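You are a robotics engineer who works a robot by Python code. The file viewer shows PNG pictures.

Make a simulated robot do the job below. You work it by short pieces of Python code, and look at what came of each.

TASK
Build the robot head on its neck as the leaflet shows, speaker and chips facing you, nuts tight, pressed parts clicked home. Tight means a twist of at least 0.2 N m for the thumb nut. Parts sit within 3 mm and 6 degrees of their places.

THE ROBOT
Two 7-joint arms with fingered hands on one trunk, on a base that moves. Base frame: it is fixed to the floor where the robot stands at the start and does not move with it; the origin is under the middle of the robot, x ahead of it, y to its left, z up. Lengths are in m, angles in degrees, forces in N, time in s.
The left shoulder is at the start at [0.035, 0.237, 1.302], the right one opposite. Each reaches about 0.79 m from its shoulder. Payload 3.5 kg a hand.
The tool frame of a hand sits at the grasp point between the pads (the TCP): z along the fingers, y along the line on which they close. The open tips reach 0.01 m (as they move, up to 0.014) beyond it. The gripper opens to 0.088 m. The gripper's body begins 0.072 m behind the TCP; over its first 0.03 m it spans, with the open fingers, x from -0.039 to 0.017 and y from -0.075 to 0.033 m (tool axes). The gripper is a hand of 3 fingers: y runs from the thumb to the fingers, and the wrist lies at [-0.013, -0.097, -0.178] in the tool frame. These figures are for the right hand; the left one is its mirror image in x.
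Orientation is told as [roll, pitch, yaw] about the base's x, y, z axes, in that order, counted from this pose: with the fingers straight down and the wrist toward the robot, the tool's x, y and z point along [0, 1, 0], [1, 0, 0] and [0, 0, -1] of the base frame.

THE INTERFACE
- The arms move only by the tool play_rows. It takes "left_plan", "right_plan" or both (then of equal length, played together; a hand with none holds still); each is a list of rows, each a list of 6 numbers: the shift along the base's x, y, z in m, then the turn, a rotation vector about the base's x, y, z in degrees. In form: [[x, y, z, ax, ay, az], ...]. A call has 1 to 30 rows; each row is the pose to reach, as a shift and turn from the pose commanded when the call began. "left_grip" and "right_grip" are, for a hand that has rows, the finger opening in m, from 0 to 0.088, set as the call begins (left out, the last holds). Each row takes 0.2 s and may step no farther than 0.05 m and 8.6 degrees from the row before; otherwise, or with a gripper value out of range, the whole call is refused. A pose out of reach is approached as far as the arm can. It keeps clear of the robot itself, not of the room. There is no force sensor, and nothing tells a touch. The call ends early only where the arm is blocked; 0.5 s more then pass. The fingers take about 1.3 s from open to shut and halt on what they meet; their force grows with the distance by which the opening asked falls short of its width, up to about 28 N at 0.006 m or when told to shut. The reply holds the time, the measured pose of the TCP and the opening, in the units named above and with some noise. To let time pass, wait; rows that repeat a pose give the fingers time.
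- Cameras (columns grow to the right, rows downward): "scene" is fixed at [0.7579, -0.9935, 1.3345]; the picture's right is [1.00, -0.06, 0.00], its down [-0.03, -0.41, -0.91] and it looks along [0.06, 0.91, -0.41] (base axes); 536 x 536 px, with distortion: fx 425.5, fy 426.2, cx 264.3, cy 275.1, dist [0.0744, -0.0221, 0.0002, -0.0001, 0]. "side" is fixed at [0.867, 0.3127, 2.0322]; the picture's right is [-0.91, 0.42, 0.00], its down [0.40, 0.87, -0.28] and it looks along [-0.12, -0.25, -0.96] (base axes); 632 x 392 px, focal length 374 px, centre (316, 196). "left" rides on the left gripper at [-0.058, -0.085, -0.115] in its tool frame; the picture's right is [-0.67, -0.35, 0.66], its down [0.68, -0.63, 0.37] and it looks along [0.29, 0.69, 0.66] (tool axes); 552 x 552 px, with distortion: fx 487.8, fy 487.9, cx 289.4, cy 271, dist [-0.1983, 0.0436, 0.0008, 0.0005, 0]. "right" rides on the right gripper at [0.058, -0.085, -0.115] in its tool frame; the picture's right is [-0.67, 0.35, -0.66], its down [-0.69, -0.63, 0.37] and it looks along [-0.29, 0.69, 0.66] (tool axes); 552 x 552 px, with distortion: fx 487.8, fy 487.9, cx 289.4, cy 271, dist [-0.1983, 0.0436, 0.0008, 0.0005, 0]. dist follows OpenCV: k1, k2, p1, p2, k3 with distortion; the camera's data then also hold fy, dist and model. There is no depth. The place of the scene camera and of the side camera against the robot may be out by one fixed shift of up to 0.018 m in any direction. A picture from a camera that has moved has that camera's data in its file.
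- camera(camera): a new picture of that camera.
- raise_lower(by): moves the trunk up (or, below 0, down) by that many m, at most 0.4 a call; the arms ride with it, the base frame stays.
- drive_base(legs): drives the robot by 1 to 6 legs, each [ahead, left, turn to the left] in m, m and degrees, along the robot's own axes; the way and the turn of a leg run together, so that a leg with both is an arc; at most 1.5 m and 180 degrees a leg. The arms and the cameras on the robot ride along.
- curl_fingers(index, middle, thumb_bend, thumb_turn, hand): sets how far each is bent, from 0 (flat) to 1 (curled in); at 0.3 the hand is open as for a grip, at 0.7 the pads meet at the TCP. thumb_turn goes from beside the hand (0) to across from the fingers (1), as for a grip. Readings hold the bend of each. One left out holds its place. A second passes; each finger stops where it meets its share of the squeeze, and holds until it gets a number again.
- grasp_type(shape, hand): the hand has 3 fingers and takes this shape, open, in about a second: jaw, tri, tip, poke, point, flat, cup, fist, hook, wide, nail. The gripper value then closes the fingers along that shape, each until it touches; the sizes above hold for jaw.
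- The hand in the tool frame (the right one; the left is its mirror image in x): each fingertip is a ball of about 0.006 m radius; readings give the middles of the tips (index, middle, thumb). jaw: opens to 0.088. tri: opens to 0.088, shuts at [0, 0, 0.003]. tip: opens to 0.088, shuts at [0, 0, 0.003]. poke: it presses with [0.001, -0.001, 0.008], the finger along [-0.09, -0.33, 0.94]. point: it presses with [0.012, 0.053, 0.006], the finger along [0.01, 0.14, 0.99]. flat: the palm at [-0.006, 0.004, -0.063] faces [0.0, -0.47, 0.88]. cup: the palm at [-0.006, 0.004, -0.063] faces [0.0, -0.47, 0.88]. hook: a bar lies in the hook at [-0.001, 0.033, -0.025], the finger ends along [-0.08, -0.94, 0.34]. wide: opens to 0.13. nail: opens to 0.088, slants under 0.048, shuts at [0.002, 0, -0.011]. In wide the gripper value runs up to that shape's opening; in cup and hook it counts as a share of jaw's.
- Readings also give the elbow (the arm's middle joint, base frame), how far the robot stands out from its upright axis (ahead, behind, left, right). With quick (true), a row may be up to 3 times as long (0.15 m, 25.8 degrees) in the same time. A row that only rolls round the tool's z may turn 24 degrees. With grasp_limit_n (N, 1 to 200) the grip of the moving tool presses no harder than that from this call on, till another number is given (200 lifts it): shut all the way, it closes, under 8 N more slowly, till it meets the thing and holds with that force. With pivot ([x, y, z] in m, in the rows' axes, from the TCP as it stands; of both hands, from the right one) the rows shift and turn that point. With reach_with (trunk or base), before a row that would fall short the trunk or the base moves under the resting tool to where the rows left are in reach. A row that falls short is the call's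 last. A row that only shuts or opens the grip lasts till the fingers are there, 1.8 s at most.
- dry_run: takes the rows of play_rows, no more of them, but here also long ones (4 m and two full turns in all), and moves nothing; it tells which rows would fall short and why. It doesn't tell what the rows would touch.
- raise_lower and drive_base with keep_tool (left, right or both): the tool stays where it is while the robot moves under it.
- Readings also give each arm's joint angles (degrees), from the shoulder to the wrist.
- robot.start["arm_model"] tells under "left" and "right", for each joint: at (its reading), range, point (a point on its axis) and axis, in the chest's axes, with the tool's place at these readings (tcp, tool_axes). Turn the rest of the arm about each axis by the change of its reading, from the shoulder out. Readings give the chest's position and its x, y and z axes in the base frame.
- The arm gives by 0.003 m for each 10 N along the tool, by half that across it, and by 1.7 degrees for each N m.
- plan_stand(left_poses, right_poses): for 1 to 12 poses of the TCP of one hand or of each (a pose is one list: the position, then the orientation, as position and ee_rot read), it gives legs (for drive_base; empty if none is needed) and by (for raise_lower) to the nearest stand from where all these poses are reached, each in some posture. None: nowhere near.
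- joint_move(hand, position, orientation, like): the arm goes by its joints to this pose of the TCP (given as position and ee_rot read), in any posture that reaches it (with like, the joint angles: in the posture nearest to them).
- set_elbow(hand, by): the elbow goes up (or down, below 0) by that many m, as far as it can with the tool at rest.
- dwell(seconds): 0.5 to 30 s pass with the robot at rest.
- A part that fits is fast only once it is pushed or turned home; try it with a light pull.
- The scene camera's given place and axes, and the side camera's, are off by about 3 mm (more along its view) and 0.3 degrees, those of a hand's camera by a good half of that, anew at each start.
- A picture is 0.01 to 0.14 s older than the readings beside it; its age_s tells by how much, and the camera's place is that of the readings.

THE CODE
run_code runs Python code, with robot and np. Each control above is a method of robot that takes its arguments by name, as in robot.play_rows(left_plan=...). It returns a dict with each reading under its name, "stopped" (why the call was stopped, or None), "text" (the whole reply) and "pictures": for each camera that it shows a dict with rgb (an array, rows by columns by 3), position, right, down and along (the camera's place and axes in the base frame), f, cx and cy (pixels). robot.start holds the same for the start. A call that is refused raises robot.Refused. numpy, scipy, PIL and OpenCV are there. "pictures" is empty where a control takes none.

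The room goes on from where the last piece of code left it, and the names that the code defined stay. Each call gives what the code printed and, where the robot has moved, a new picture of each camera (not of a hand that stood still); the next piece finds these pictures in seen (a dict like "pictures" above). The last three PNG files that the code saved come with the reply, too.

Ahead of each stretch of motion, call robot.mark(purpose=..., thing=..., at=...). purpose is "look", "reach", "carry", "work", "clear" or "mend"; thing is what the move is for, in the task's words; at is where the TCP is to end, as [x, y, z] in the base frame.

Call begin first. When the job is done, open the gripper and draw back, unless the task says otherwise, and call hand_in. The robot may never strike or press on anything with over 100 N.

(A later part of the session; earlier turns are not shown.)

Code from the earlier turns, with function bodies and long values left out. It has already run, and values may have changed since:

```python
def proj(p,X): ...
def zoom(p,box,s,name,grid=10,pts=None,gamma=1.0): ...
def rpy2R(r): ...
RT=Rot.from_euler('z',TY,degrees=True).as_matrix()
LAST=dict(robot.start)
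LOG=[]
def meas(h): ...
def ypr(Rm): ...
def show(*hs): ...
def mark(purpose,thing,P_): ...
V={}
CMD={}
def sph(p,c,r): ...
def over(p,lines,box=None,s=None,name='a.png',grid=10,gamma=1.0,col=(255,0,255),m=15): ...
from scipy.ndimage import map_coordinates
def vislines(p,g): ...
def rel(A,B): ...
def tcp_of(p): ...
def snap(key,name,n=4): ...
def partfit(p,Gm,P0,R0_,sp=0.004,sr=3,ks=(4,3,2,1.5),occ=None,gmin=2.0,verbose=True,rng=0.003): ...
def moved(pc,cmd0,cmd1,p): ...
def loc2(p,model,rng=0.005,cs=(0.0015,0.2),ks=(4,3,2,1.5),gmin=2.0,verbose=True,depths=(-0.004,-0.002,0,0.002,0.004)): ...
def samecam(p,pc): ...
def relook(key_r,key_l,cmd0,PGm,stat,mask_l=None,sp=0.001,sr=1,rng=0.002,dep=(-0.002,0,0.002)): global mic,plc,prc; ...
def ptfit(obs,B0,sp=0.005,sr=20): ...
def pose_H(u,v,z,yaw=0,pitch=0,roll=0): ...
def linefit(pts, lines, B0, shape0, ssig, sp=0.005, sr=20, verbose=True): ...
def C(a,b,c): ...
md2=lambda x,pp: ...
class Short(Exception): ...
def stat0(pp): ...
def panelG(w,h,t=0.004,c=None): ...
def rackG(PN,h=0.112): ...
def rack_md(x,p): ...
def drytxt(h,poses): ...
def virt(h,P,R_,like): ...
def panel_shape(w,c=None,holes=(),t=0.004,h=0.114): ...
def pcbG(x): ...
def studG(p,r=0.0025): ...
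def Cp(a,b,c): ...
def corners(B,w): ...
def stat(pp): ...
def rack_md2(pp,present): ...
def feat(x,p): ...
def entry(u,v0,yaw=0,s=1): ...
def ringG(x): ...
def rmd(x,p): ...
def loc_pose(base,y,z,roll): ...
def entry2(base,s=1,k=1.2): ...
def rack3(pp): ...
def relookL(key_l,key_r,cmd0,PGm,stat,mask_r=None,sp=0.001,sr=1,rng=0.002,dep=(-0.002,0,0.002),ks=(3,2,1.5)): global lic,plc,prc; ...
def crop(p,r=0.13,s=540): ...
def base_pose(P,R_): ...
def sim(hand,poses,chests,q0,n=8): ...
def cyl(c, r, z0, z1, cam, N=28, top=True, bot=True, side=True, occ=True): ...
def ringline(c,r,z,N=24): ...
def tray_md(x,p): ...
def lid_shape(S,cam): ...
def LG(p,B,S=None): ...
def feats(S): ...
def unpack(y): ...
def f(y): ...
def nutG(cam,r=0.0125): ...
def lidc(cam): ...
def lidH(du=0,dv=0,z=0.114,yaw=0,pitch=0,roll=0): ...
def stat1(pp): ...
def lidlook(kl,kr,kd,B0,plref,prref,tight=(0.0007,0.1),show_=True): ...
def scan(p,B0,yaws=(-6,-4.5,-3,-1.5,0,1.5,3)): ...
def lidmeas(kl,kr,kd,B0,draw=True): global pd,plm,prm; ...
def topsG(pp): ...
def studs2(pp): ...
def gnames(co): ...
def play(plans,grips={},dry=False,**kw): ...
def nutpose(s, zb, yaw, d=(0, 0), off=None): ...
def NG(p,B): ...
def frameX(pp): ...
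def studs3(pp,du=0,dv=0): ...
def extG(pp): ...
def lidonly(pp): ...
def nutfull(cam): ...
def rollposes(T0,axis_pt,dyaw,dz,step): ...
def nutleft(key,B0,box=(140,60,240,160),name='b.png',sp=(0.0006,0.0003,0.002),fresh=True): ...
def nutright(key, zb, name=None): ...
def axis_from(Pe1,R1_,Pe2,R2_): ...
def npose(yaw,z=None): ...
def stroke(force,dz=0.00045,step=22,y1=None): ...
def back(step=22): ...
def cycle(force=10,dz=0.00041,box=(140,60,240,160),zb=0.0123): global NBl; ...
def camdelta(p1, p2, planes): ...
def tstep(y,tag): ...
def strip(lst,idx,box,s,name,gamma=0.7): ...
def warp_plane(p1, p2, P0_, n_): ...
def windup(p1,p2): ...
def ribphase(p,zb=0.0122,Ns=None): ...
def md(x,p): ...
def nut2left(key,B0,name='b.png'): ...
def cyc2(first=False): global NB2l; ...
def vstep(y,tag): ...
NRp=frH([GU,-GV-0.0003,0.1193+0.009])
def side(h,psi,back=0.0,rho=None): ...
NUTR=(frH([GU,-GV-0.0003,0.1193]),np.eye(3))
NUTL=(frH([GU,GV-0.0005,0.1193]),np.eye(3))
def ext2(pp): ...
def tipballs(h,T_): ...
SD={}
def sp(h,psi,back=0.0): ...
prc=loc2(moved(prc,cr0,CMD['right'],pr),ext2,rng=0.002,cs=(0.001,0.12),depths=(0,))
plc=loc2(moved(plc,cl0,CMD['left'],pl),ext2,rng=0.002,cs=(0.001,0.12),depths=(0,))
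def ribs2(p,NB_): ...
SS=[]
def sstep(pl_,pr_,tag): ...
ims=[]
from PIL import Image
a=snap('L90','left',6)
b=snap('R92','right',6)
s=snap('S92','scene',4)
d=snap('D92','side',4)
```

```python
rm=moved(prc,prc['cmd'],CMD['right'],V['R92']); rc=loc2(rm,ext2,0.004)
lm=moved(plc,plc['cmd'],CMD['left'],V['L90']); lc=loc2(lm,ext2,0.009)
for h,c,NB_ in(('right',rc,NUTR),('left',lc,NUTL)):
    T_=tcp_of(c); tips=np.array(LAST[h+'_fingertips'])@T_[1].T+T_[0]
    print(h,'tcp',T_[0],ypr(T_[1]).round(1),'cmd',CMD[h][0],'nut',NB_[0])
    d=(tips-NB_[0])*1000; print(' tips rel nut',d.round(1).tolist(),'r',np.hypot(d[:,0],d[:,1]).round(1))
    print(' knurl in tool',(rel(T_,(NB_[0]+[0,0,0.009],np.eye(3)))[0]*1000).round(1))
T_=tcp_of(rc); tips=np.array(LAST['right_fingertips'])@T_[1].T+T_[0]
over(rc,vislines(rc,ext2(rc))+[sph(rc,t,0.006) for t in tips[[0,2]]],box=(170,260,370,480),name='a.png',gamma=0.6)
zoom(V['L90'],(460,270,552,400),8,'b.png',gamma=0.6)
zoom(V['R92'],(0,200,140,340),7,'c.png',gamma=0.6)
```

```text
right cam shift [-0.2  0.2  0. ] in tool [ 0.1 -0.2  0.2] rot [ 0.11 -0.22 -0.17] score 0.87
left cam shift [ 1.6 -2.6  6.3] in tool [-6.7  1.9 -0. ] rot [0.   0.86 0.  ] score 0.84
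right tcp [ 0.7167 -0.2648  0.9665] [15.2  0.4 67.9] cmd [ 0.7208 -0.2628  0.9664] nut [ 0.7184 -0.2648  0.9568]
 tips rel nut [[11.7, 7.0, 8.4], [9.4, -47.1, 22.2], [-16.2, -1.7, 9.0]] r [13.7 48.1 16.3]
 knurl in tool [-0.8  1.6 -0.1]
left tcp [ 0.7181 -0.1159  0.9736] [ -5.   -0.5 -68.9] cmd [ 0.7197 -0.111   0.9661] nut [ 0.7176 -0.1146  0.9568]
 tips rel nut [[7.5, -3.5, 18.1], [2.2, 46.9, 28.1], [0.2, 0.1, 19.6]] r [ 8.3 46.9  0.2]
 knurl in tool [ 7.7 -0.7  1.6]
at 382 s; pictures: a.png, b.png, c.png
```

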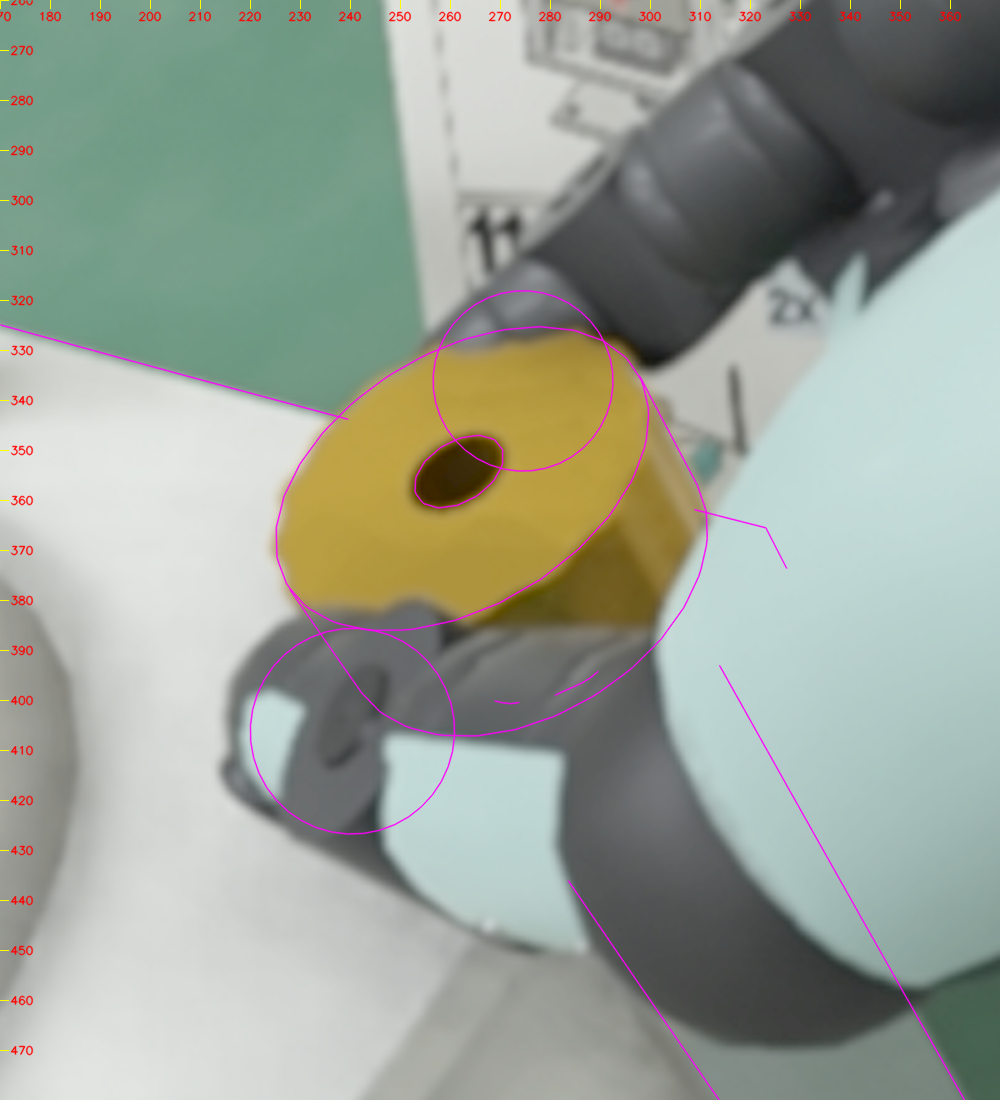

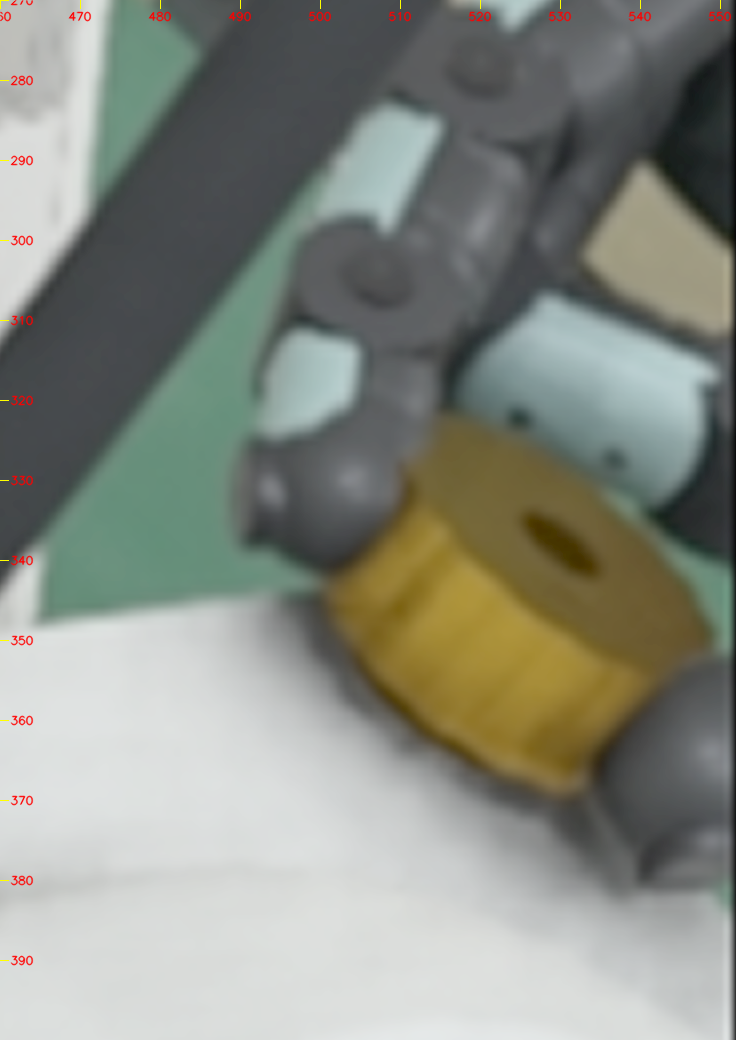

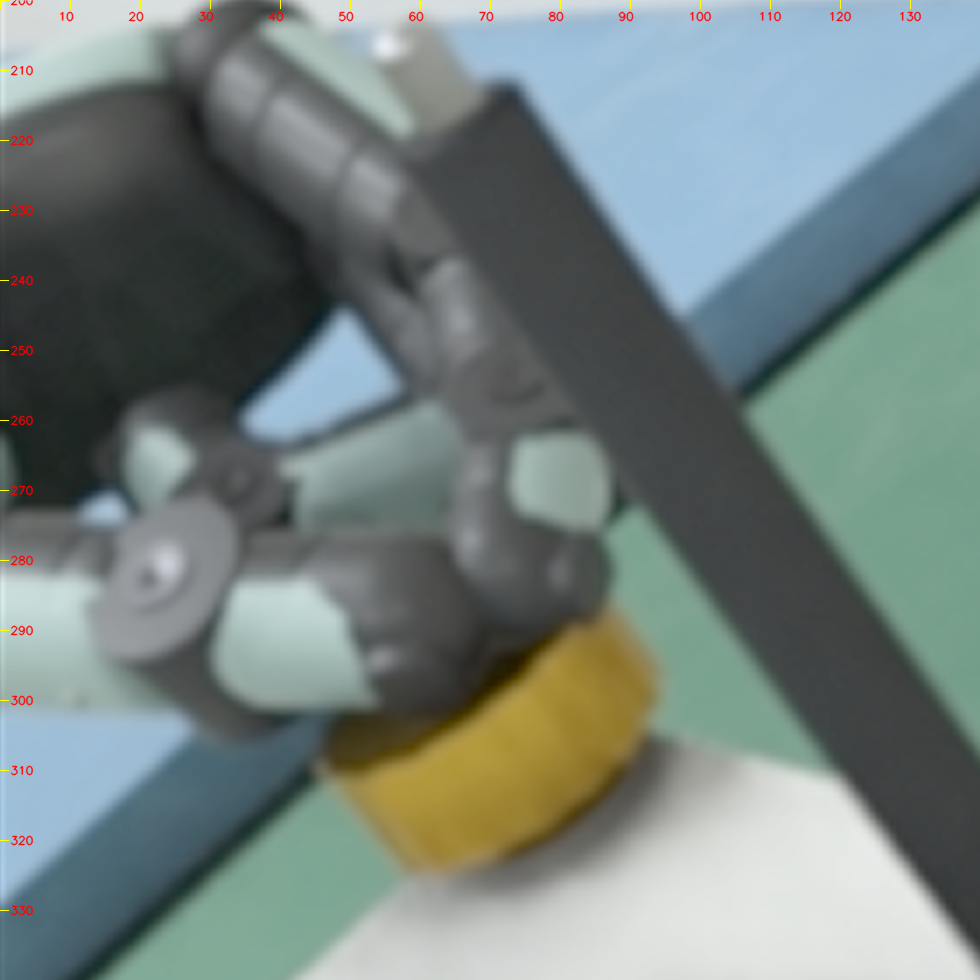

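```python
for e in LOG[-75:]:
    t=e.get('time')
    def f(h):
        if h+'_fingertips' not in e: return ''
        return '%s %s %.4f %s yaw %.1f'%(h[0],e.get(h+'_shape'),e[h+'_opening'],(np.array(e[h+'_fingertips'])*1000).round(1).tolist(),ypr(RT.T@rpy2R(e[h+'_ee_rot']))[0])
    print(t,f('right'),'|',f('left') if t>372 else '')
```

```text
217.4 r tri 0.0173 [[7.5, 13.9, 3.2], [-6.8, 17.2, 4.1], [1.4, -15.6, 2.7]] yaw 124.7 | 
218.3 r tri 0.0174 [[7.5, 13.9, 3.2], [-6.4, 16.0, 3.6], [1.4, -15.6, 2.7]] yaw 124.7 | 
223.0 r tri 0.0164 [[7.5, 13.9, 3.2], [-6.4, 16.0, 3.6], [1.4, -16.5, 3.2]] yaw -50.0 | 
224.3 r tri 0.0312 [[7.1, 21.2, 2.9], [-6.9, 20.7, 2.5], [0.2, -22.0, 1.9]] yaw -50.0 | 
226.5 r tri 0.0314 [[7.1, 21.2, 2.9], [-6.9, 20.7, 2.5], [0.2, -22.0, 1.9]] yaw 124.9 | 
227.2 r tri 0.0314 [[7.1, 21.2, 2.9], [-6.9, 20.7, 2.5], [0.2, -22.0, 1.9]] yaw 124.8 | 
230.3 r tri 0.0188 [[7.8, 13.3, 2.5], [-8.3, 13.7, 3.3], [-0.2, -16.0, 0.8]] yaw -50.1 | 
233.4 r tri 0.0296 [[7.0, 20.3, 4.3], [-8.6, 20.9, 3.2], [-0.2, -21.9, 2.4]] yaw 127.3 | 
236.3 r tri 0.0177 [[7.0, 14.3, 3.1], [-8.1, 14.6, 3.1], [-0.4, -15.8, 1.7]] yaw -51.2 | 
239.6 r tri 0.0298 [[7.9, 21.0, 3.8], [-7.1, 21.3, 3.1], [-0.5, -21.6, 3.4]] yaw 127.0 | 
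242.6 r tri 0.0180 [[6.5, 13.0, 4.6], [-6.5, 15.1, 3.1], [0.4, -15.4, 1.9]] yaw -51.3 | 
245.8 r tri 0.0291 [[7.6, 20.1, 4.5], [-7.1, 21.1, 3.0], [0.2, -22.2, 2.8]] yaw 127.1 | 
248.7 r tri 0.0170 [[8.2, 11.7, 2.2], [-7.4, 14.0, 2.7], [-0.1, -15.3, 1.9]] yaw -51.6 | 
252.0 r tri 0.0288 [[7.0, 21.3, 3.5], [-6.4, 19.4, 3.3], [0.5, -21.1, 3.1]] yaw 127.0 | 
254.9 r tri 0.0187 [[6.6, 14.4, 4.2], [-7.7, 14.3, 2.0], [-0.7, -16.6, 2.0]] yaw -51.4 | 
258.1 r tri 0.0297 [[8.1, 20.4, 3.2], [-7.2, 20.5, 2.3], [0.5, -20.0, 2.7]] yaw 127.0 | 
261.3 r tri 0.0178 [[7.1, 13.4, 2.6], [-7.3, 15.0, 3.0], [-0.5, -15.7, 3.1]] yaw -51.3 | 
264.4 r tri 0.0312 [[8.2, 19.1, 3.8], [-7.1, 20.7, 3.5], [-0.2, -21.5, 2.5]] yaw 127.2 | 
267.1 r tri 0.0186 [[7.8, 14.1, 3.0], [-8.8, 15.2, 2.6], [-1.3, -15.4, 1.7]] yaw -51.0 | 
270.3 r tri 0.0313 [[8.0, 20.5, 2.9], [-6.8, 20.5, 2.8], [-1.2, -21.4, 2.1]] yaw 126.7 | 
273.0 r tri 0.0181 [[8.3, 13.4, 3.0], [-6.4, 15.3, 3.0], [-3.0, -16.3, 1.6]] yaw -51.1 | 
274.3 r tri 0.0300 [[7.4, 20.4, 3.5], [-7.1, 21.9, 4.5], [-1.1, -22.2, 2.2]] yaw -51.1 | 
275.5 r tri 0.0309 [[7.4, 20.4, 3.5], [-7.1, 21.9, 4.5], [-1.1, -22.2, 2.2]] yaw 18.1 | 
276.8 r tri 0.0178 [[7.3, 13.5, 2.2], [-7.6, 14.1, 3.0], [0.3, -16.7, 2.3]] yaw 18.0 | 
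277.7 r tri 0.0158 [[7.4, 11.8, 3.1], [-10.0, 14.2, 2.9], [-4.4, -14.5, 1.9]] yaw 8.3 | 
278.6 r tri 0.0140 [[8.0, 12.0, 3.2], [-3.2, 14.4, 3.4], [-3.7, -16.3, 1.9]] yaw -2.0 | 
279.5 r tri 0.0139 [[9.4, 13.7, 2.9], [-11.6, 10.1, 1.1], [-2.2, -15.7, 2.0]] yaw -12.2 | 
280.3 r tri 0.0129 [[10.4, 12.5, 3.1], [-10.1, 11.6, 1.9], [-1.3, -14.7, 3.0]] yaw -21.9 | 
281.2 r tri 0.0137 [[6.8, 14.5, 2.9], [-10.1, 11.6, 1.9], [-1.2, -14.7, 2.5]] yaw -32.0 | 
281.7 r tri 0.0141 [[5.8, 15.7, 3.1], [-9.7, 9.2, 2.0], [0.5, -14.4, 1.5]] yaw -32.1 | 
283.1 r tri 0.0311 [[7.4, 21.5, 3.8], [-8.5, 20.3, 3.8], [0.2, -23.0, 1.4]] yaw -32.3 | 
287.9 r tri 0.0309 [[7.4, 21.5, 3.8], [-7.2, 21.5, 2.6], [0.2, -23.0, 1.4]] yaw 19.9 | 
289.1 r tri 0.0310 [[7.4, 21.5, 3.8], [-7.2, 21.5, 2.6], [0.2, -23.0, 1.4]] yaw 19.9 | 
290.0 r tri 0.0193 [[8.1, 13.1, 4.2], [-6.9, 16.4, 3.2], [-0.6, -20.0, 3.0]] yaw 19.8 | 
291.1 r tri 0.0167 [[6.7, 11.3, 3.3], [-7.7, 14.3, 2.9], [1.2, -18.3, 3.0]] yaw 19.8 | 
296.2 r tri 0.0173 [[6.7, 11.3, 3.3], [-7.7, 14.3, 2.9], [0.4, -18.2, 2.9]] yaw 127.7 | 
298.2 r tri 0.0160 [[6.7, 11.3, 3.3], [-7.5, 16.6, 4.2], [-0.3, -15.5, 1.4]] yaw 127.7 | 
301.6 r tri 0.0170 [[8.9, 11.9, 2.6], [-6.9, 14.9, 4.4], [-0.3, -15.5, 1.4]] yaw -48.1 | 
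302.8 r tri 0.0312 [[8.2, 20.7, 2.8], [-6.6, 21.8, 3.2], [0.0, -23.1, 2.8]] yaw -48.1 | 
305.0 r tri 0.0310 [[8.2, 20.7, 2.8], [-7.4, 21.2, 3.6], [0.0, -23.1, 2.8]] yaw 128.9 | 
307.7 r tri 0.0174 [[8.3, 14.7, 2.5], [-8.9, 15.3, 3.5], [0.4, -16.5, 1.4]] yaw -49.3 | 
310.8 r tri 0.0293 [[8.3, 21.2, 3.5], [-6.9, 21.0, 3.8], [0.4, -22.2, 2.5]] yaw 128.8 | 
313.9 r tri 0.0168 [[7.0, 12.8, 4.3], [-8.3, 15.3, 4.3], [-0.4, -15.9, 2.3]] yaw -49.3 | 
317.2 r tri 0.0315 [[7.2, 20.8, 3.2], [-7.7, 20.8, 2.8], [0.0, -21.4, 2.5]] yaw 129.0 | 
319.9 r tri 0.0169 [[8.0, 11.5, 3.3], [-6.6, 14.2, 3.4], [2.4, -15.4, 2.8]] yaw -49.1 | 
323.0 r tri 0.0308 [[8.0, 20.8, 3.1], [-6.6, 20.3, 2.8], [1.1, -22.6, 2.1]] yaw 128.7 | 
325.7 r tri 0.0181 [[7.4, 13.4, 3.4], [-7.9, 14.5, 2.8], [0.2, -14.8, 2.7]] yaw -49.3 | 
328.9 r tri 0.0307 [[8.0, 21.5, 3.9], [-7.2, 21.2, 3.6], [0.4, -21.6, 2.7]] yaw 129.1 | 
331.6 r tri 0.0151 [[8.0, 13.6, 4.3], [-7.3, 16.3, 4.3], [0.7, -14.6, 2.9]] yaw -49.3 | 
334.6 r tri 0.0293 [[6.8, 21.2, 4.5], [-8.1, 21.0, 3.0], [-0.2, -21.9, 3.6]] yaw 128.7 | 
337.3 r tri 0.0177 [[8.2, 13.1, 4.6], [-6.8, 15.5, 2.6], [1.0, -15.5, 1.1]] yaw -49.2 | 
340.4 r tri 0.0313 [[6.3, 20.5, 2.3], [-7.3, 21.3, 2.8], [0.2, -21.5, 2.3]] yaw 128.9 | 
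343.1 r tri 0.0184 [[8.7, 11.9, 2.8], [-7.2, 16.1, 4.0], [1.0, -15.1, 2.1]] yaw -49.1 | 
346.2 r tri 0.0288 [[8.2, 21.7, 2.9], [-7.5, 21.5, 3.1], [0.8, -22.4, 2.8]] yaw 128.7 | 
348.8 r tri 0.0174 [[7.3, 14.0, 3.4], [-7.8, 14.8, 2.1], [-0.4, -14.7, 2.8]] yaw 0.0 | 
349.9 r tri 0.0172 [[7.4, 13.1, 2.9], [-7.4, 14.6, 2.5], [-1.3, -14.4, 2.9]] yaw -24.3 | 
350.8 r tri 0.0167 [[7.4, 13.1, 2.9], [-7.4, 14.6, 2.5], [-1.8, -15.0, 1.8]] yaw -47.9 | 
351.3 r tri 0.0168 [[7.4, 13.1, 2.9], [-7.4, 14.6, 2.5], [-2.3, -16.4, 2.1]] yaw -47.9 | 
352.4 r tri 0.0300 [[5.9, 22.5, 3.2], [-7.1, 20.6, 3.7], [-1.1, -21.1, 2.0]] yaw -48.0 | 
354.2 r tri 0.0308 [[6.9, 21.4, 3.3], [-7.1, 20.6, 3.7], [-1.1, -21.1, 2.0]] yaw 71.9 | 
355.3 r tri 0.0177 [[6.9, 12.7, 2.9], [-7.2, 15.2, 4.5], [0.7, -16.0, 2.6]] yaw 71.8 | 
356.2 r tri 0.0149 [[8.2, 10.8, 3.3], [-6.8, 16.2, 3.6], [-3.6, -15.2, 2.0]] yaw 57.2 | 
357.1 r tri 0.0146 [[7.5, 12.7, 3.4], [-8.9, 15.0, 4.0], [-3.6, -15.2, 2.0]] yaw 41.8 | 
357.9 r tri 0.0133 [[7.5, 12.7, 3.4], [-4.9, 15.2, 3.5], [-4.3, -14.2, 2.2]] yaw 27.2 | 
358.7 r tri 0.0133 [[6.9, 7.5, 1.0], [-7.7, 11.6, 3.6], [11.9, 3.9, -5.4]] yaw 12.0 | 
360.0 r tri 0.0074 [[7.0, 8.6, 2.8], [-7.9, 8.4, 3.1], [0.4, -9.1, 1.9]] yaw 11.8 | 
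361.0 r tip 0.0794 [[1.2, 47.3, 3.4], [-9.2, -3.9, -37.0], [0.4, -46.8, 1.8]] yaw 11.9 | 
362.2 r tip 0.0859 [[0.3, 48.4, 1.8], [-8.3, -2.3, -38.6], [0.7, -50.0, 0.5]] yaw 11.9 | 
375.0 r tip 0.0338 [[-0.5, 22.9, 3.8], [-8.3, -2.3, -38.6], [0.3, -24.9, 2.5]] yaw 45.1 | l tip 0.0354 [[-0.6, 23.0, 3.1], [6.6, -3.1, -39.7], [0.0, -25.0, 4.0]] yaw 25.4
376.6 r tip 0.0338 [[-0.5, 22.9, 3.8], [-8.3, -2.3, -38.6], [0.3, -24.9, 2.5]] yaw 45.1 | l tip 0.0354 [[-0.6, 23.0, 3.1], [6.6, -3.1, -39.7], [0.0, -25.0, 4.0]] yaw 25.4
377.3 r tip 0.0338 [[-0.5, 22.9, 3.8], [-8.3, -2.3, -38.6], [0.3, -24.9, 2.5]] yaw 45.1 | l tip 0.0354 [[-0.6, 23.0, 3.1], [6.6, -3.1, -39.7], [0.0, -25.0, 4.0]] yaw 25.4
379.0 r tip 0.0149 [[0.0, 14.3, 4.0], [-7.9, -2.9, -45.4], [-0.9, -15.1, 1.7]] yaw 45.2 | l tip 0.0176 [[-3.9, 10.2, 2.3], [6.6, -2.9, -46.1], [3.0, -11.6, 1.6]] yaw 25.2
379.9 r tip 0.0143 [[0.2, 15.8, 4.1], [-6.6, -1.8, -49.5], [-0.5, -15.4, 2.2]] yaw 35.3 | l tip 0.0165 [[-1.9, 9.5, 0.9], [6.8, -2.4, -49.0], [-4.1, -5.7, 0.1]] yaw 15.4
380.7 r tip 0.0144 [[0.2, 15.8, 4.1], [-6.6, -1.8, -49.5], [-0.5, -15.4, 2.2]] yaw 25.3 | l tip 0.0154 [[-1.4, 7.5, 0.6], [6.8, -2.4, -49.0], [-4.3, -6.8, 0.4]] yaw 5.5
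381.6 r tip 0.0140 [[0.1, 14.8, 3.5], [-6.6, -1.8, -49.5], [0.1, -14.5, 2.3]] yaw 15.1 | l tip 0.0126 [[-1.7, 7.2, 1.0], [6.8, -2.4, -49.0], [-2.2, -0.4, -2.3]] yaw -5.1
at 382 s; pictures: none, as the robot has not moved
```

```python
mark('work','thumb nuts',sp('right',-15)[0])
print('before',ribs2(rc,NUTR))
play({'left':[CMD['left']],'right':[CMD['right']]},{'left':0.035,'right':0.0},grasp_limit_n=200)
def rep(h):
    print(h,LAST['time'],ypr(meas(h)[1]).round(1),'open',LAST[h+'_opening'],(np.array(LAST[h+'_fingertips'])[[0,2]]*1000).round(1).tolist())
rep('left'); rep('right')
SD['left']['C']=SD['left']['C']+np.array([0,0,-0.0015])
ok=LAST['right_opening']>0.011 and abs(LAST['right_fingertips'][2][1])>0.0125
if ok:
    n=5
    play({'left':[sp('left',-5+30*(k+1)/n) for k in range(n)],'right':[sp('right',15-30*(k+1)/n) for k in range(n)]})
    SD['left']['psi']=25; SD['right']['psi']=-15
    rep('left'); rep('right')
def look(h,key,rng=0.004,name=None):
    p=snap(key,h,8); pc=prc if h=='right' else plc; NB_=NUTR if h=='right' else NUTL
    c=loc2(moved(pc,pc['cmd'],CMD[h],p),ext2,rng); c['cmd']=CMD[h]
    T_=tcp_of(c); tips=np.array(LAST[h+'_fingertips'])@T_[1].T+T_[0]; d=(tips[[0,2]]-NB_[0])*1000
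    try: rb=ribs2(c,NB_)
    except Exception as e: rb=None
    print(' tips r',np.hypot(d[:,0],d[:,1]).round(1),'z',d[:,2].round(1),'knurl in tool',(rel(T_,(NB_[0]+[0,0,0.009],np.eye(3)))[0]*1000).round(1),'ribs',rb)
    if name: over(c,vislines(c,ext2(c))+[sph(c,t,0.006) for t in tips[[0,2]]],box=(170,260,390,480),s=4,name=name,gamma=0.6)
    return c
r1=look('right','R93',name='a.png'); l1=look('left','L91',name='b.png')
```

```text
before (np.float64(1.7), 0.15, [-1.0, 1.9, 0.4])
left 383.5 [ -4.8  -0.2 -68.3] open 0.0364 [[0.2, 24.2, 3.4], [-0.4, -23.1, 1.4]]
right 383.5 [15.2  0.2 67.9] open 0.0118 [[-0.3, 13.1, 3.4], [0.1, -14.5, 2.3]]
left 385.9 [ 25.3  -0.2 -68.2] open 0.036 [[0.2, 24.2, 3.4], [-0.4, -23.1, 1.4]]
right 385.9 [-14.6   0.4  68. ] open 0.0123 [[1.2, 10.4, 3.6], [1.5, -9.7, 0.2]]
right cam shift [ 4.   6.1 -0.1] in tool [2.5 2.4 6.5] rot [-0.26 -0.21 -0.16] score 0.83
 tips r [14.5 14.6] z [ 8.5 10.3] knurl in tool [-2.9  2.  -7.5] ribs (np.float64(20.5), 0.12, [-2.7, 1.6, -7.9])
left cam shift [-0.5  1.2 -0.4] in tool [ 0.9  0.1 -1. ] rot [0.08 0.2  0.  ] score 0.83
 tips r [24.5 22.9] z [6.8 7.7] knurl in tool [-1.9 -0.3  2.3] ribs (np.float64(1.4), 0.23, [-1.6, 0.3, 2.9])
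at 386 s; pictures: scene, right, left, side, a.png, b.png
```

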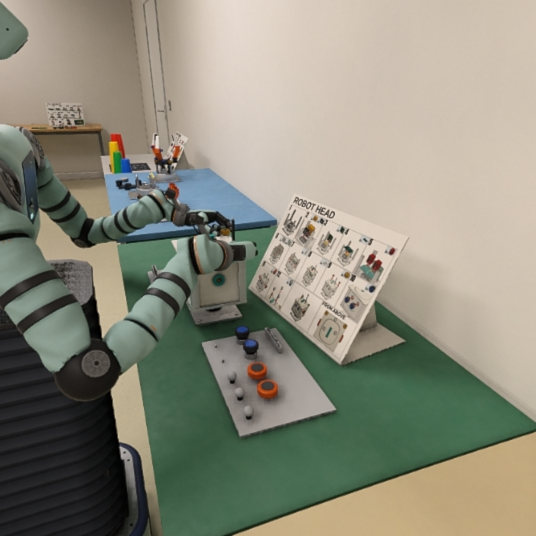

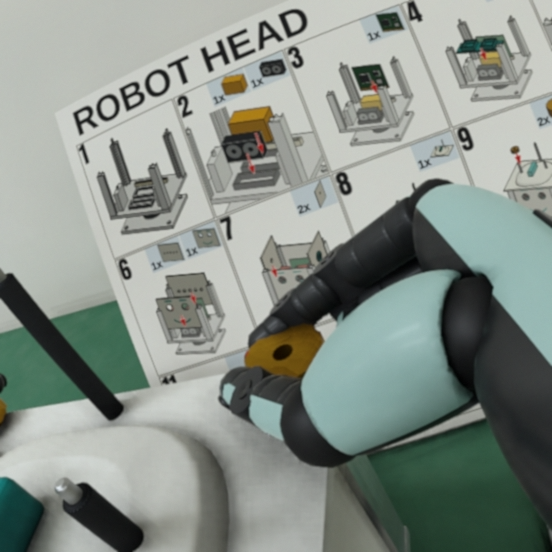

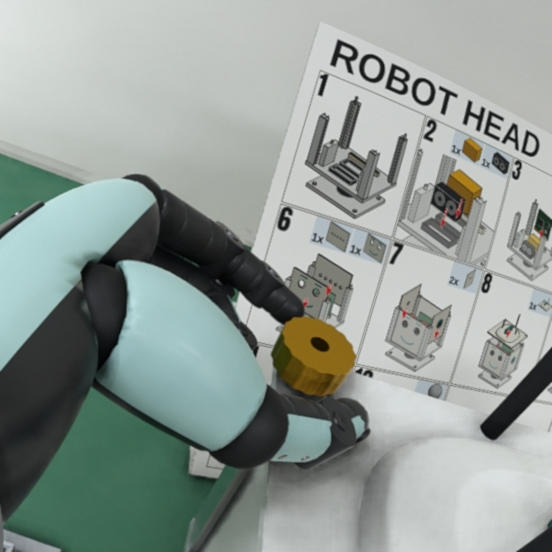

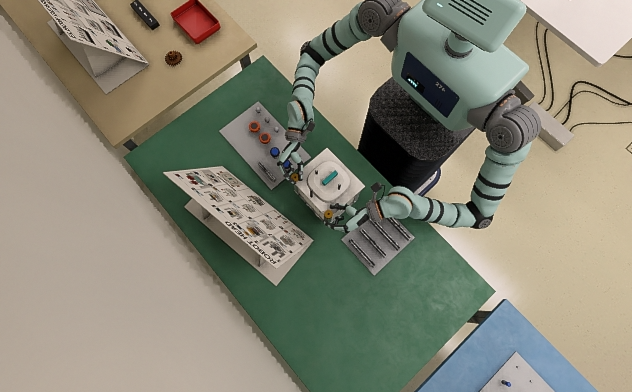

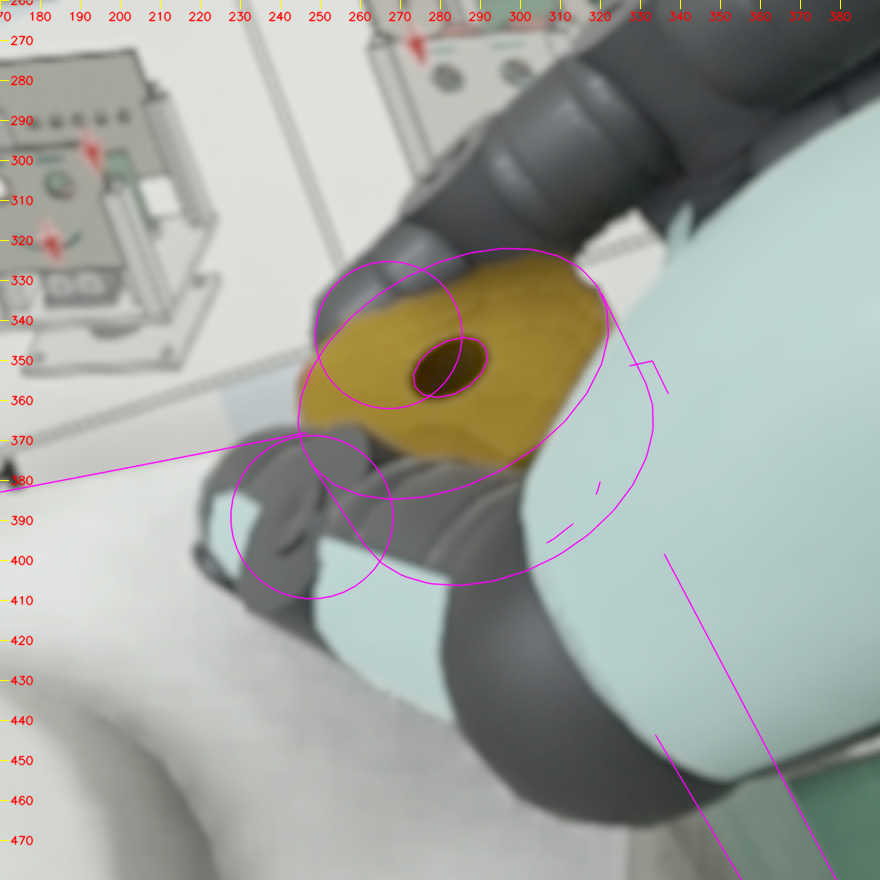

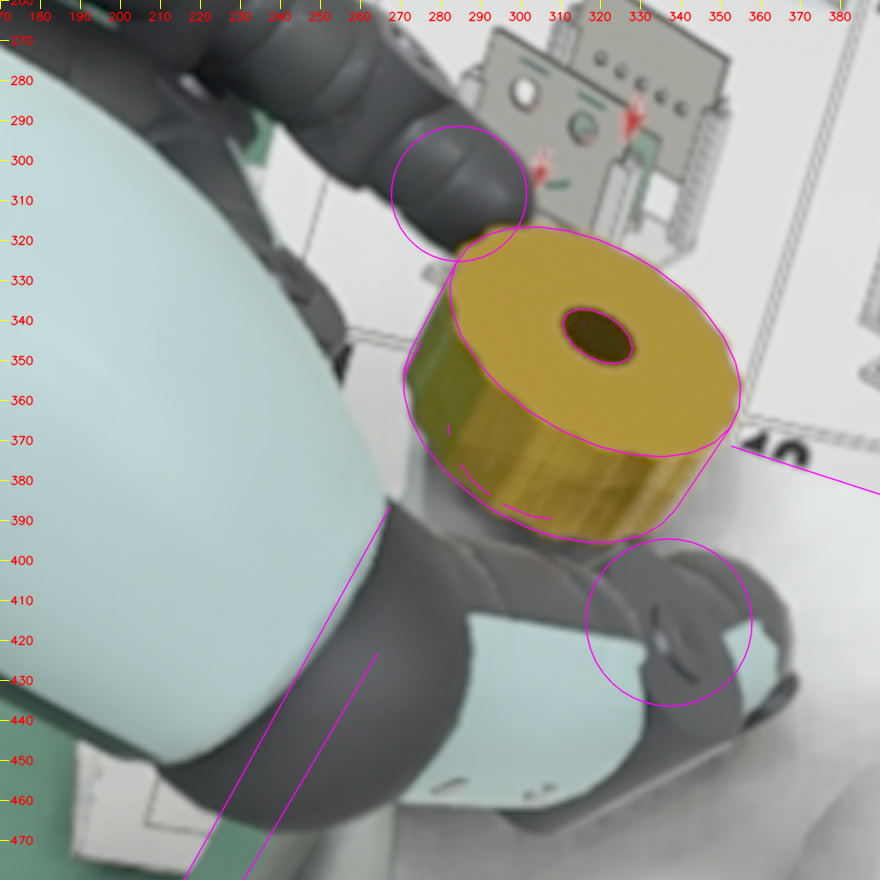

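```python
play({'left':[CMD['left']],'right':[CMD['right']]},{'left':0.0,'right':0.035},grasp_limit_n=7)
rep('left'); rep('right')
r2=look('right','R94',name='a.png'); l2=look('left','L92',name='b.png')
pa=dict(r2); pb=V['R93']; print('wind-up',windup(pa,pb))
```

```text
left 388.2 [ 25.2  -0.3 -68.1] open 0.0191 [[-0.1, 17.0, 3.2], [0.4, -14.4, 1.5]]
right 388.2 [-15.    0.4  68. ] open 0.0357 [[0.0, 23.2, 2.5], [0.4, -24.2, 2.5]]
right cam shift [ 2.5 -4.   0.8] in tool [-0.4  3.4 -3.3] rot [ 0.1  -0.08  0.1 ] score 0.89
 tips r [23.1 24.3] z [ 9.2 10. ] knurl in tool [-0.4  0.1  2.6] ribs (np.float64(1.1), 0.22, [-0.6, 0.3, 2.9])
left cam shift [-0.1 -2.5  0.6] in tool [-1.4 -1.1  1.9] rot [0.1  0.11 0.2 ] score 0.8
 tips r [16.5 15.3] z [8.1 7.9] knurl in tool [ 0.1  0.8 -0.4] ribs (np.float64(1.3), 0.22, [0.2, 0.9, -0.3])
245 pts rms 0.07 extra rot [-0.094  0.116  0.496] tcp shift [ 0.92 10.66 -1.35]
wind-up 0.49584310721329194
at 388 s; pictures: scene, right, left, side, a.png, b.png
```

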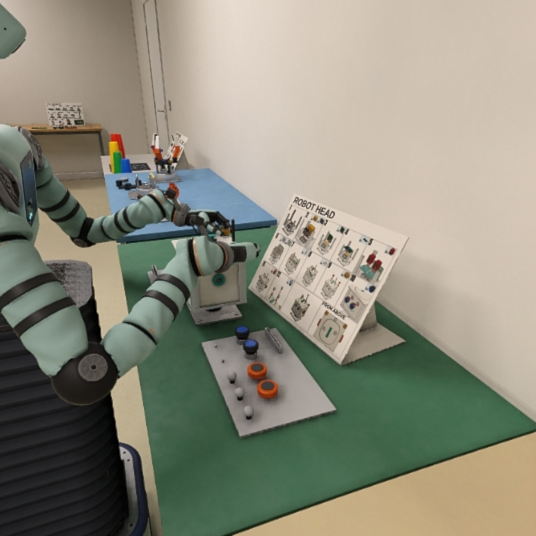

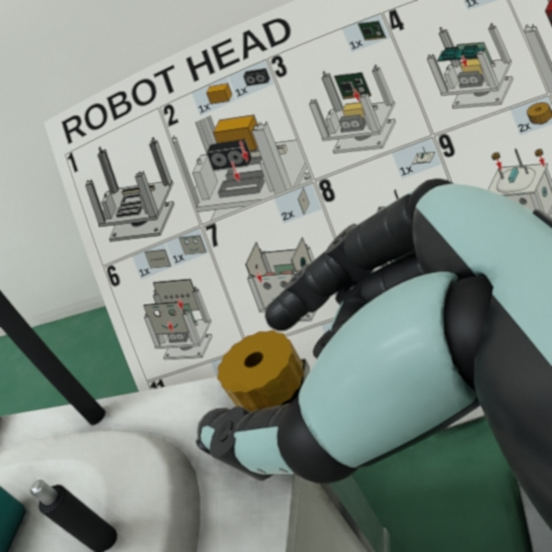

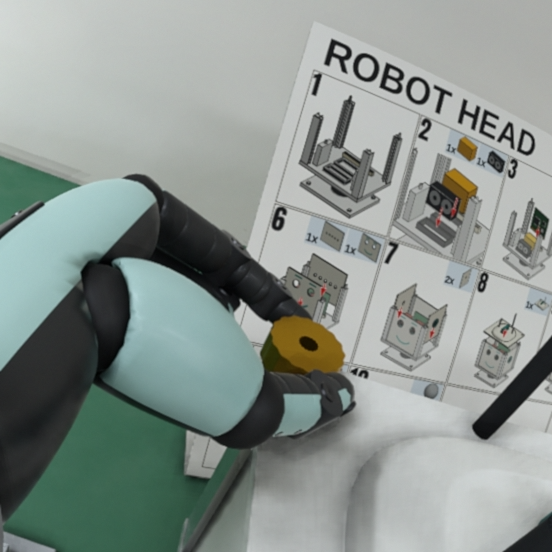

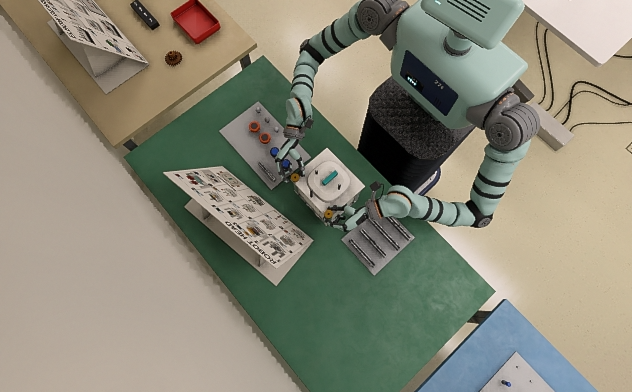

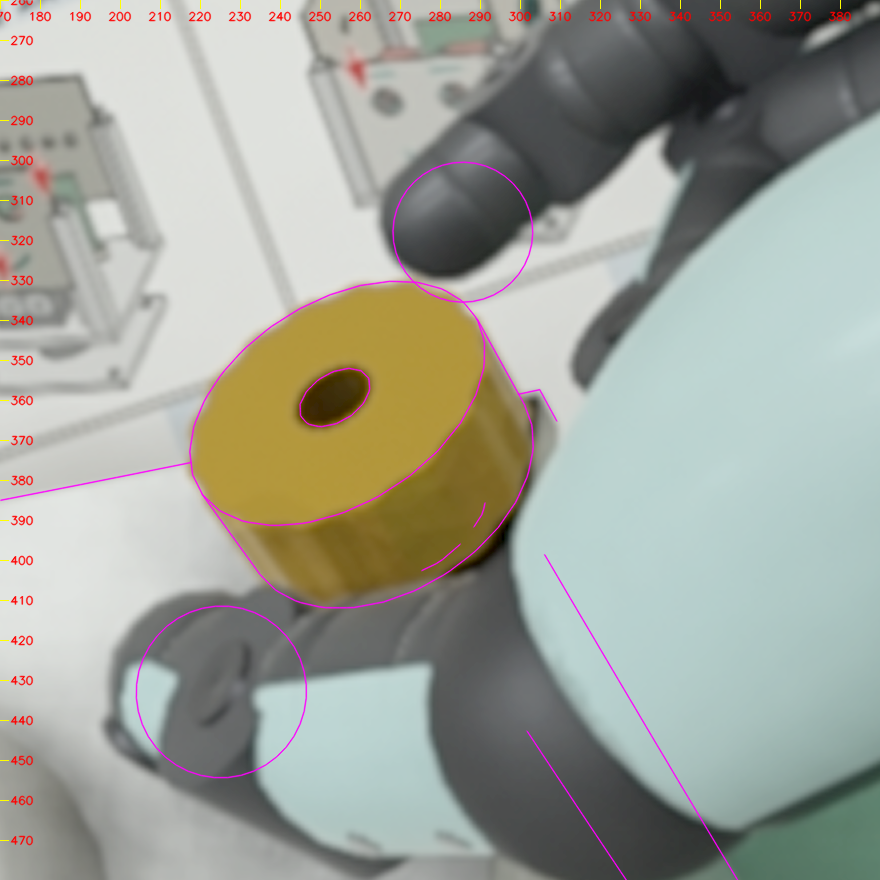

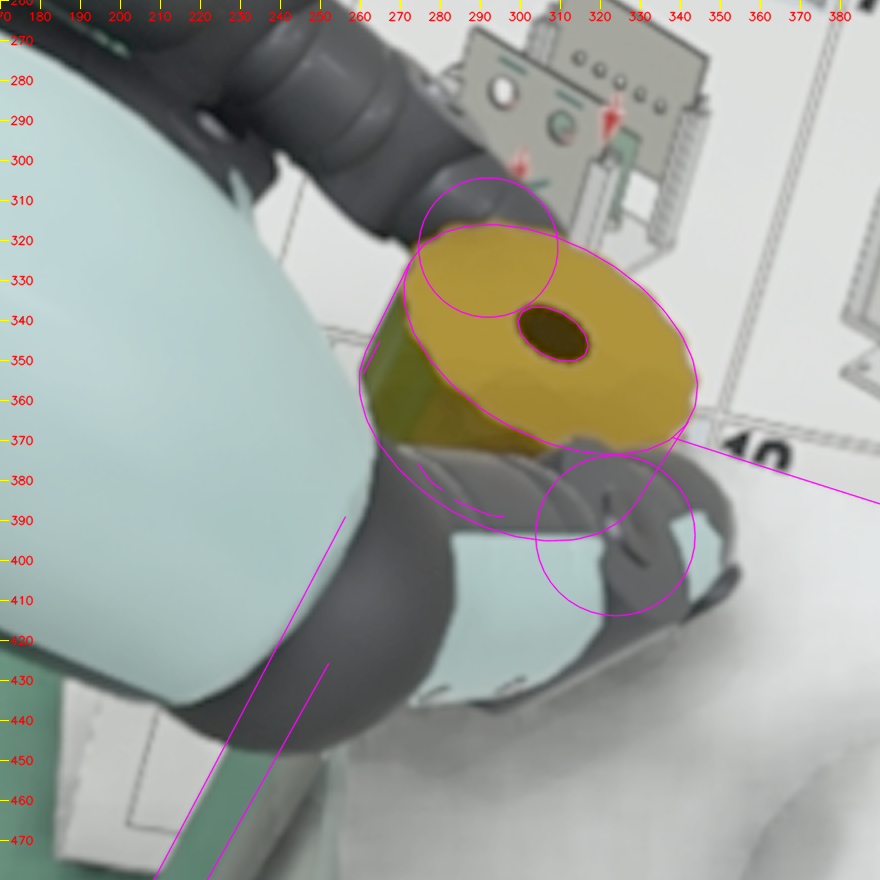

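```python
mark('work','thumb nut',sp('left',-15)[0])
play({'left':[sp('left',24)]},{'left':0.0},grasp_limit_n=17); rep('left')
tp=np.array(LAST['left_fingertips'])
if tp[0,1]-tp[2,1]>0.026:
    n=6
    play({'left':[sp('left',24-39*(k+1)/n) for k in range(n)]},{'left':0.0},grasp_limit_n=200); SD['left']['psi']=-15; rep('left')
else: SD['left']['psi']=24
l3=look('left','L93',rng=0.008,name='b.png')
```

```text
left 388.8 [ 24.4  -0.2 -68. ] open 0.0184 [[-1.1, 15.7, 3.7], [0.5, -12.9, 2.7]]
left 390.5 [-14.9  -0.3 -68.2] open 0.012 [[-1.9, 5.8, 1.2], [-2.6, -8.3, 1.8]]
left cam shift [-2.4 -8.8  0.5] in tool [-3.8 -0.   8.3] rot [-0.38  0.88  0.19] score 0.66
 tips r [10.2 14.8] z [10.1 10.5] knurl in tool [ 2.6  2.3 -7.3] ribs (np.float64(20.7), 0.38, [3.6, 1.3, -11.0])
at 391 s; pictures: scene, left, side, b.png
```

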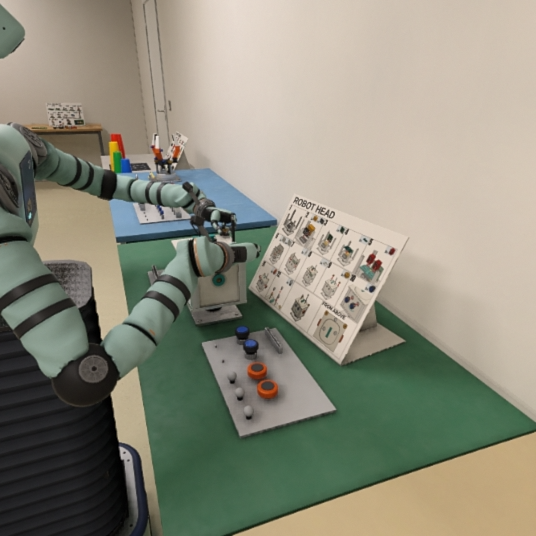

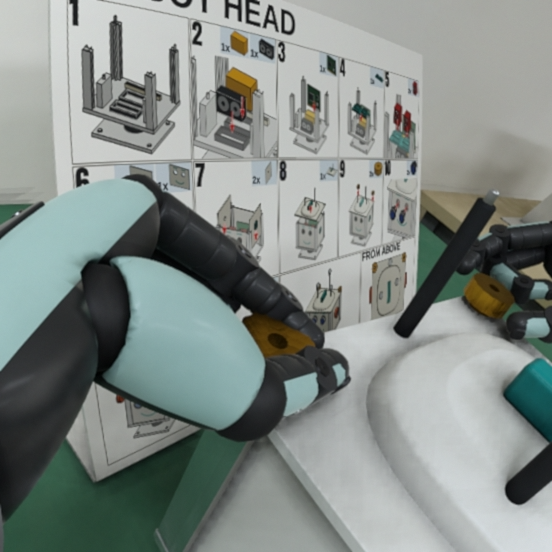

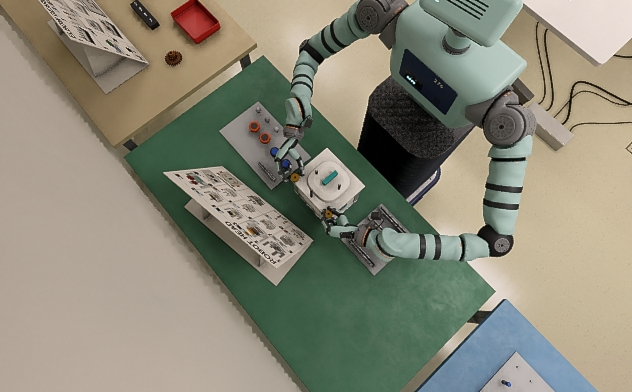

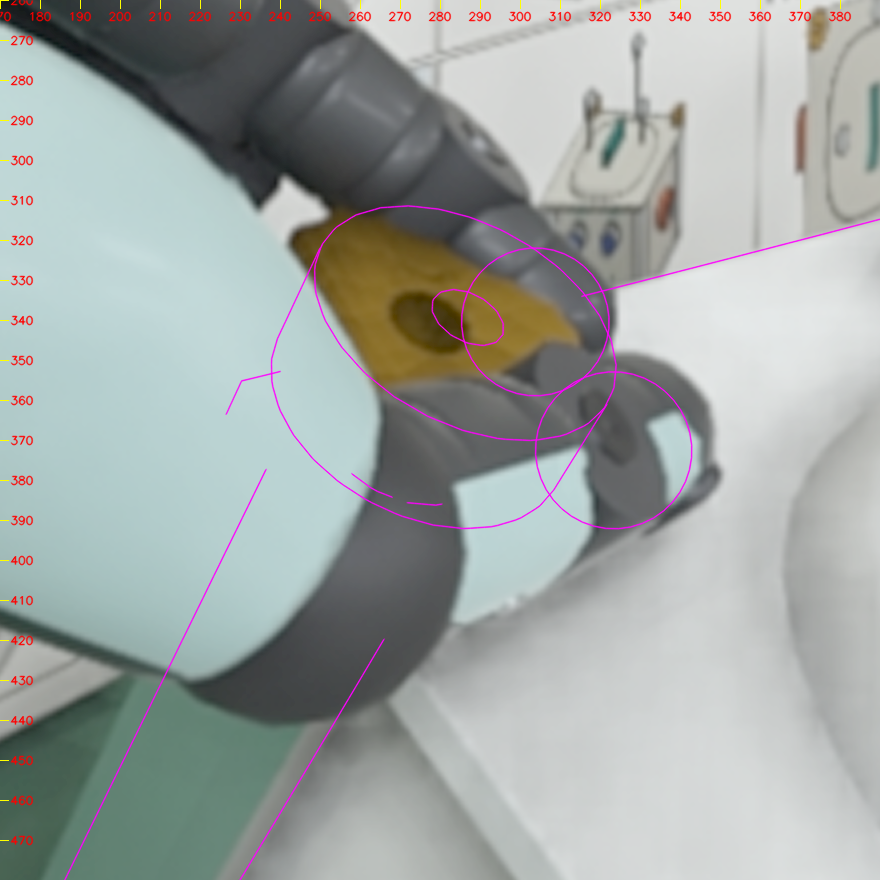

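```python
mark('clear','thumb nut',CMD['left'][0])
play({'left':[CMD['left']]},{'left':0.035}); rep('left')
l4=look('left','L94',name='b.png')
print('wind-up',windup(l4,V['L93']))
r3=look('right','R95')
```

```text
left 392.8 [-14.8  -0.2 -68.3] open 0.0375 [[-0.3, 24.7, 2.1], [0.5, -24.5, 2.3]]
left cam shift [ 2.  -0.7  2.2] in tool [-2.1  2.1 -0.7] rot [-0.39  0.3   0.12] score 0.87
 tips r [25.1 24.1] z [9.5 8.5] knurl in tool [-0.1 -0.4  2.7] ribs (np.float64(1.4), 0.22, [-0.2, -0.6, 2.5])
240 pts rms 0.14 extra rot [ 0.075 -0.037 -0.129] tcp shift [ -5.34 -13.63  -1.83]
wind-up -0.12851803306064372
right cam shift [ 2.2 -3.4  0.6] in tool [-0.4  3.  -2.7] rot [ 0.15 -0.08  0.08] score 0.9
 tips r [22.8 24.6] z [9.2 9.9] knurl in tool [-0.5  0.4  2.1] ribs (np.float64(1.3), 0.2, [-0.6, 0.5, 2.3])
at 393 s; pictures: scene, right, left, side, b.png
```

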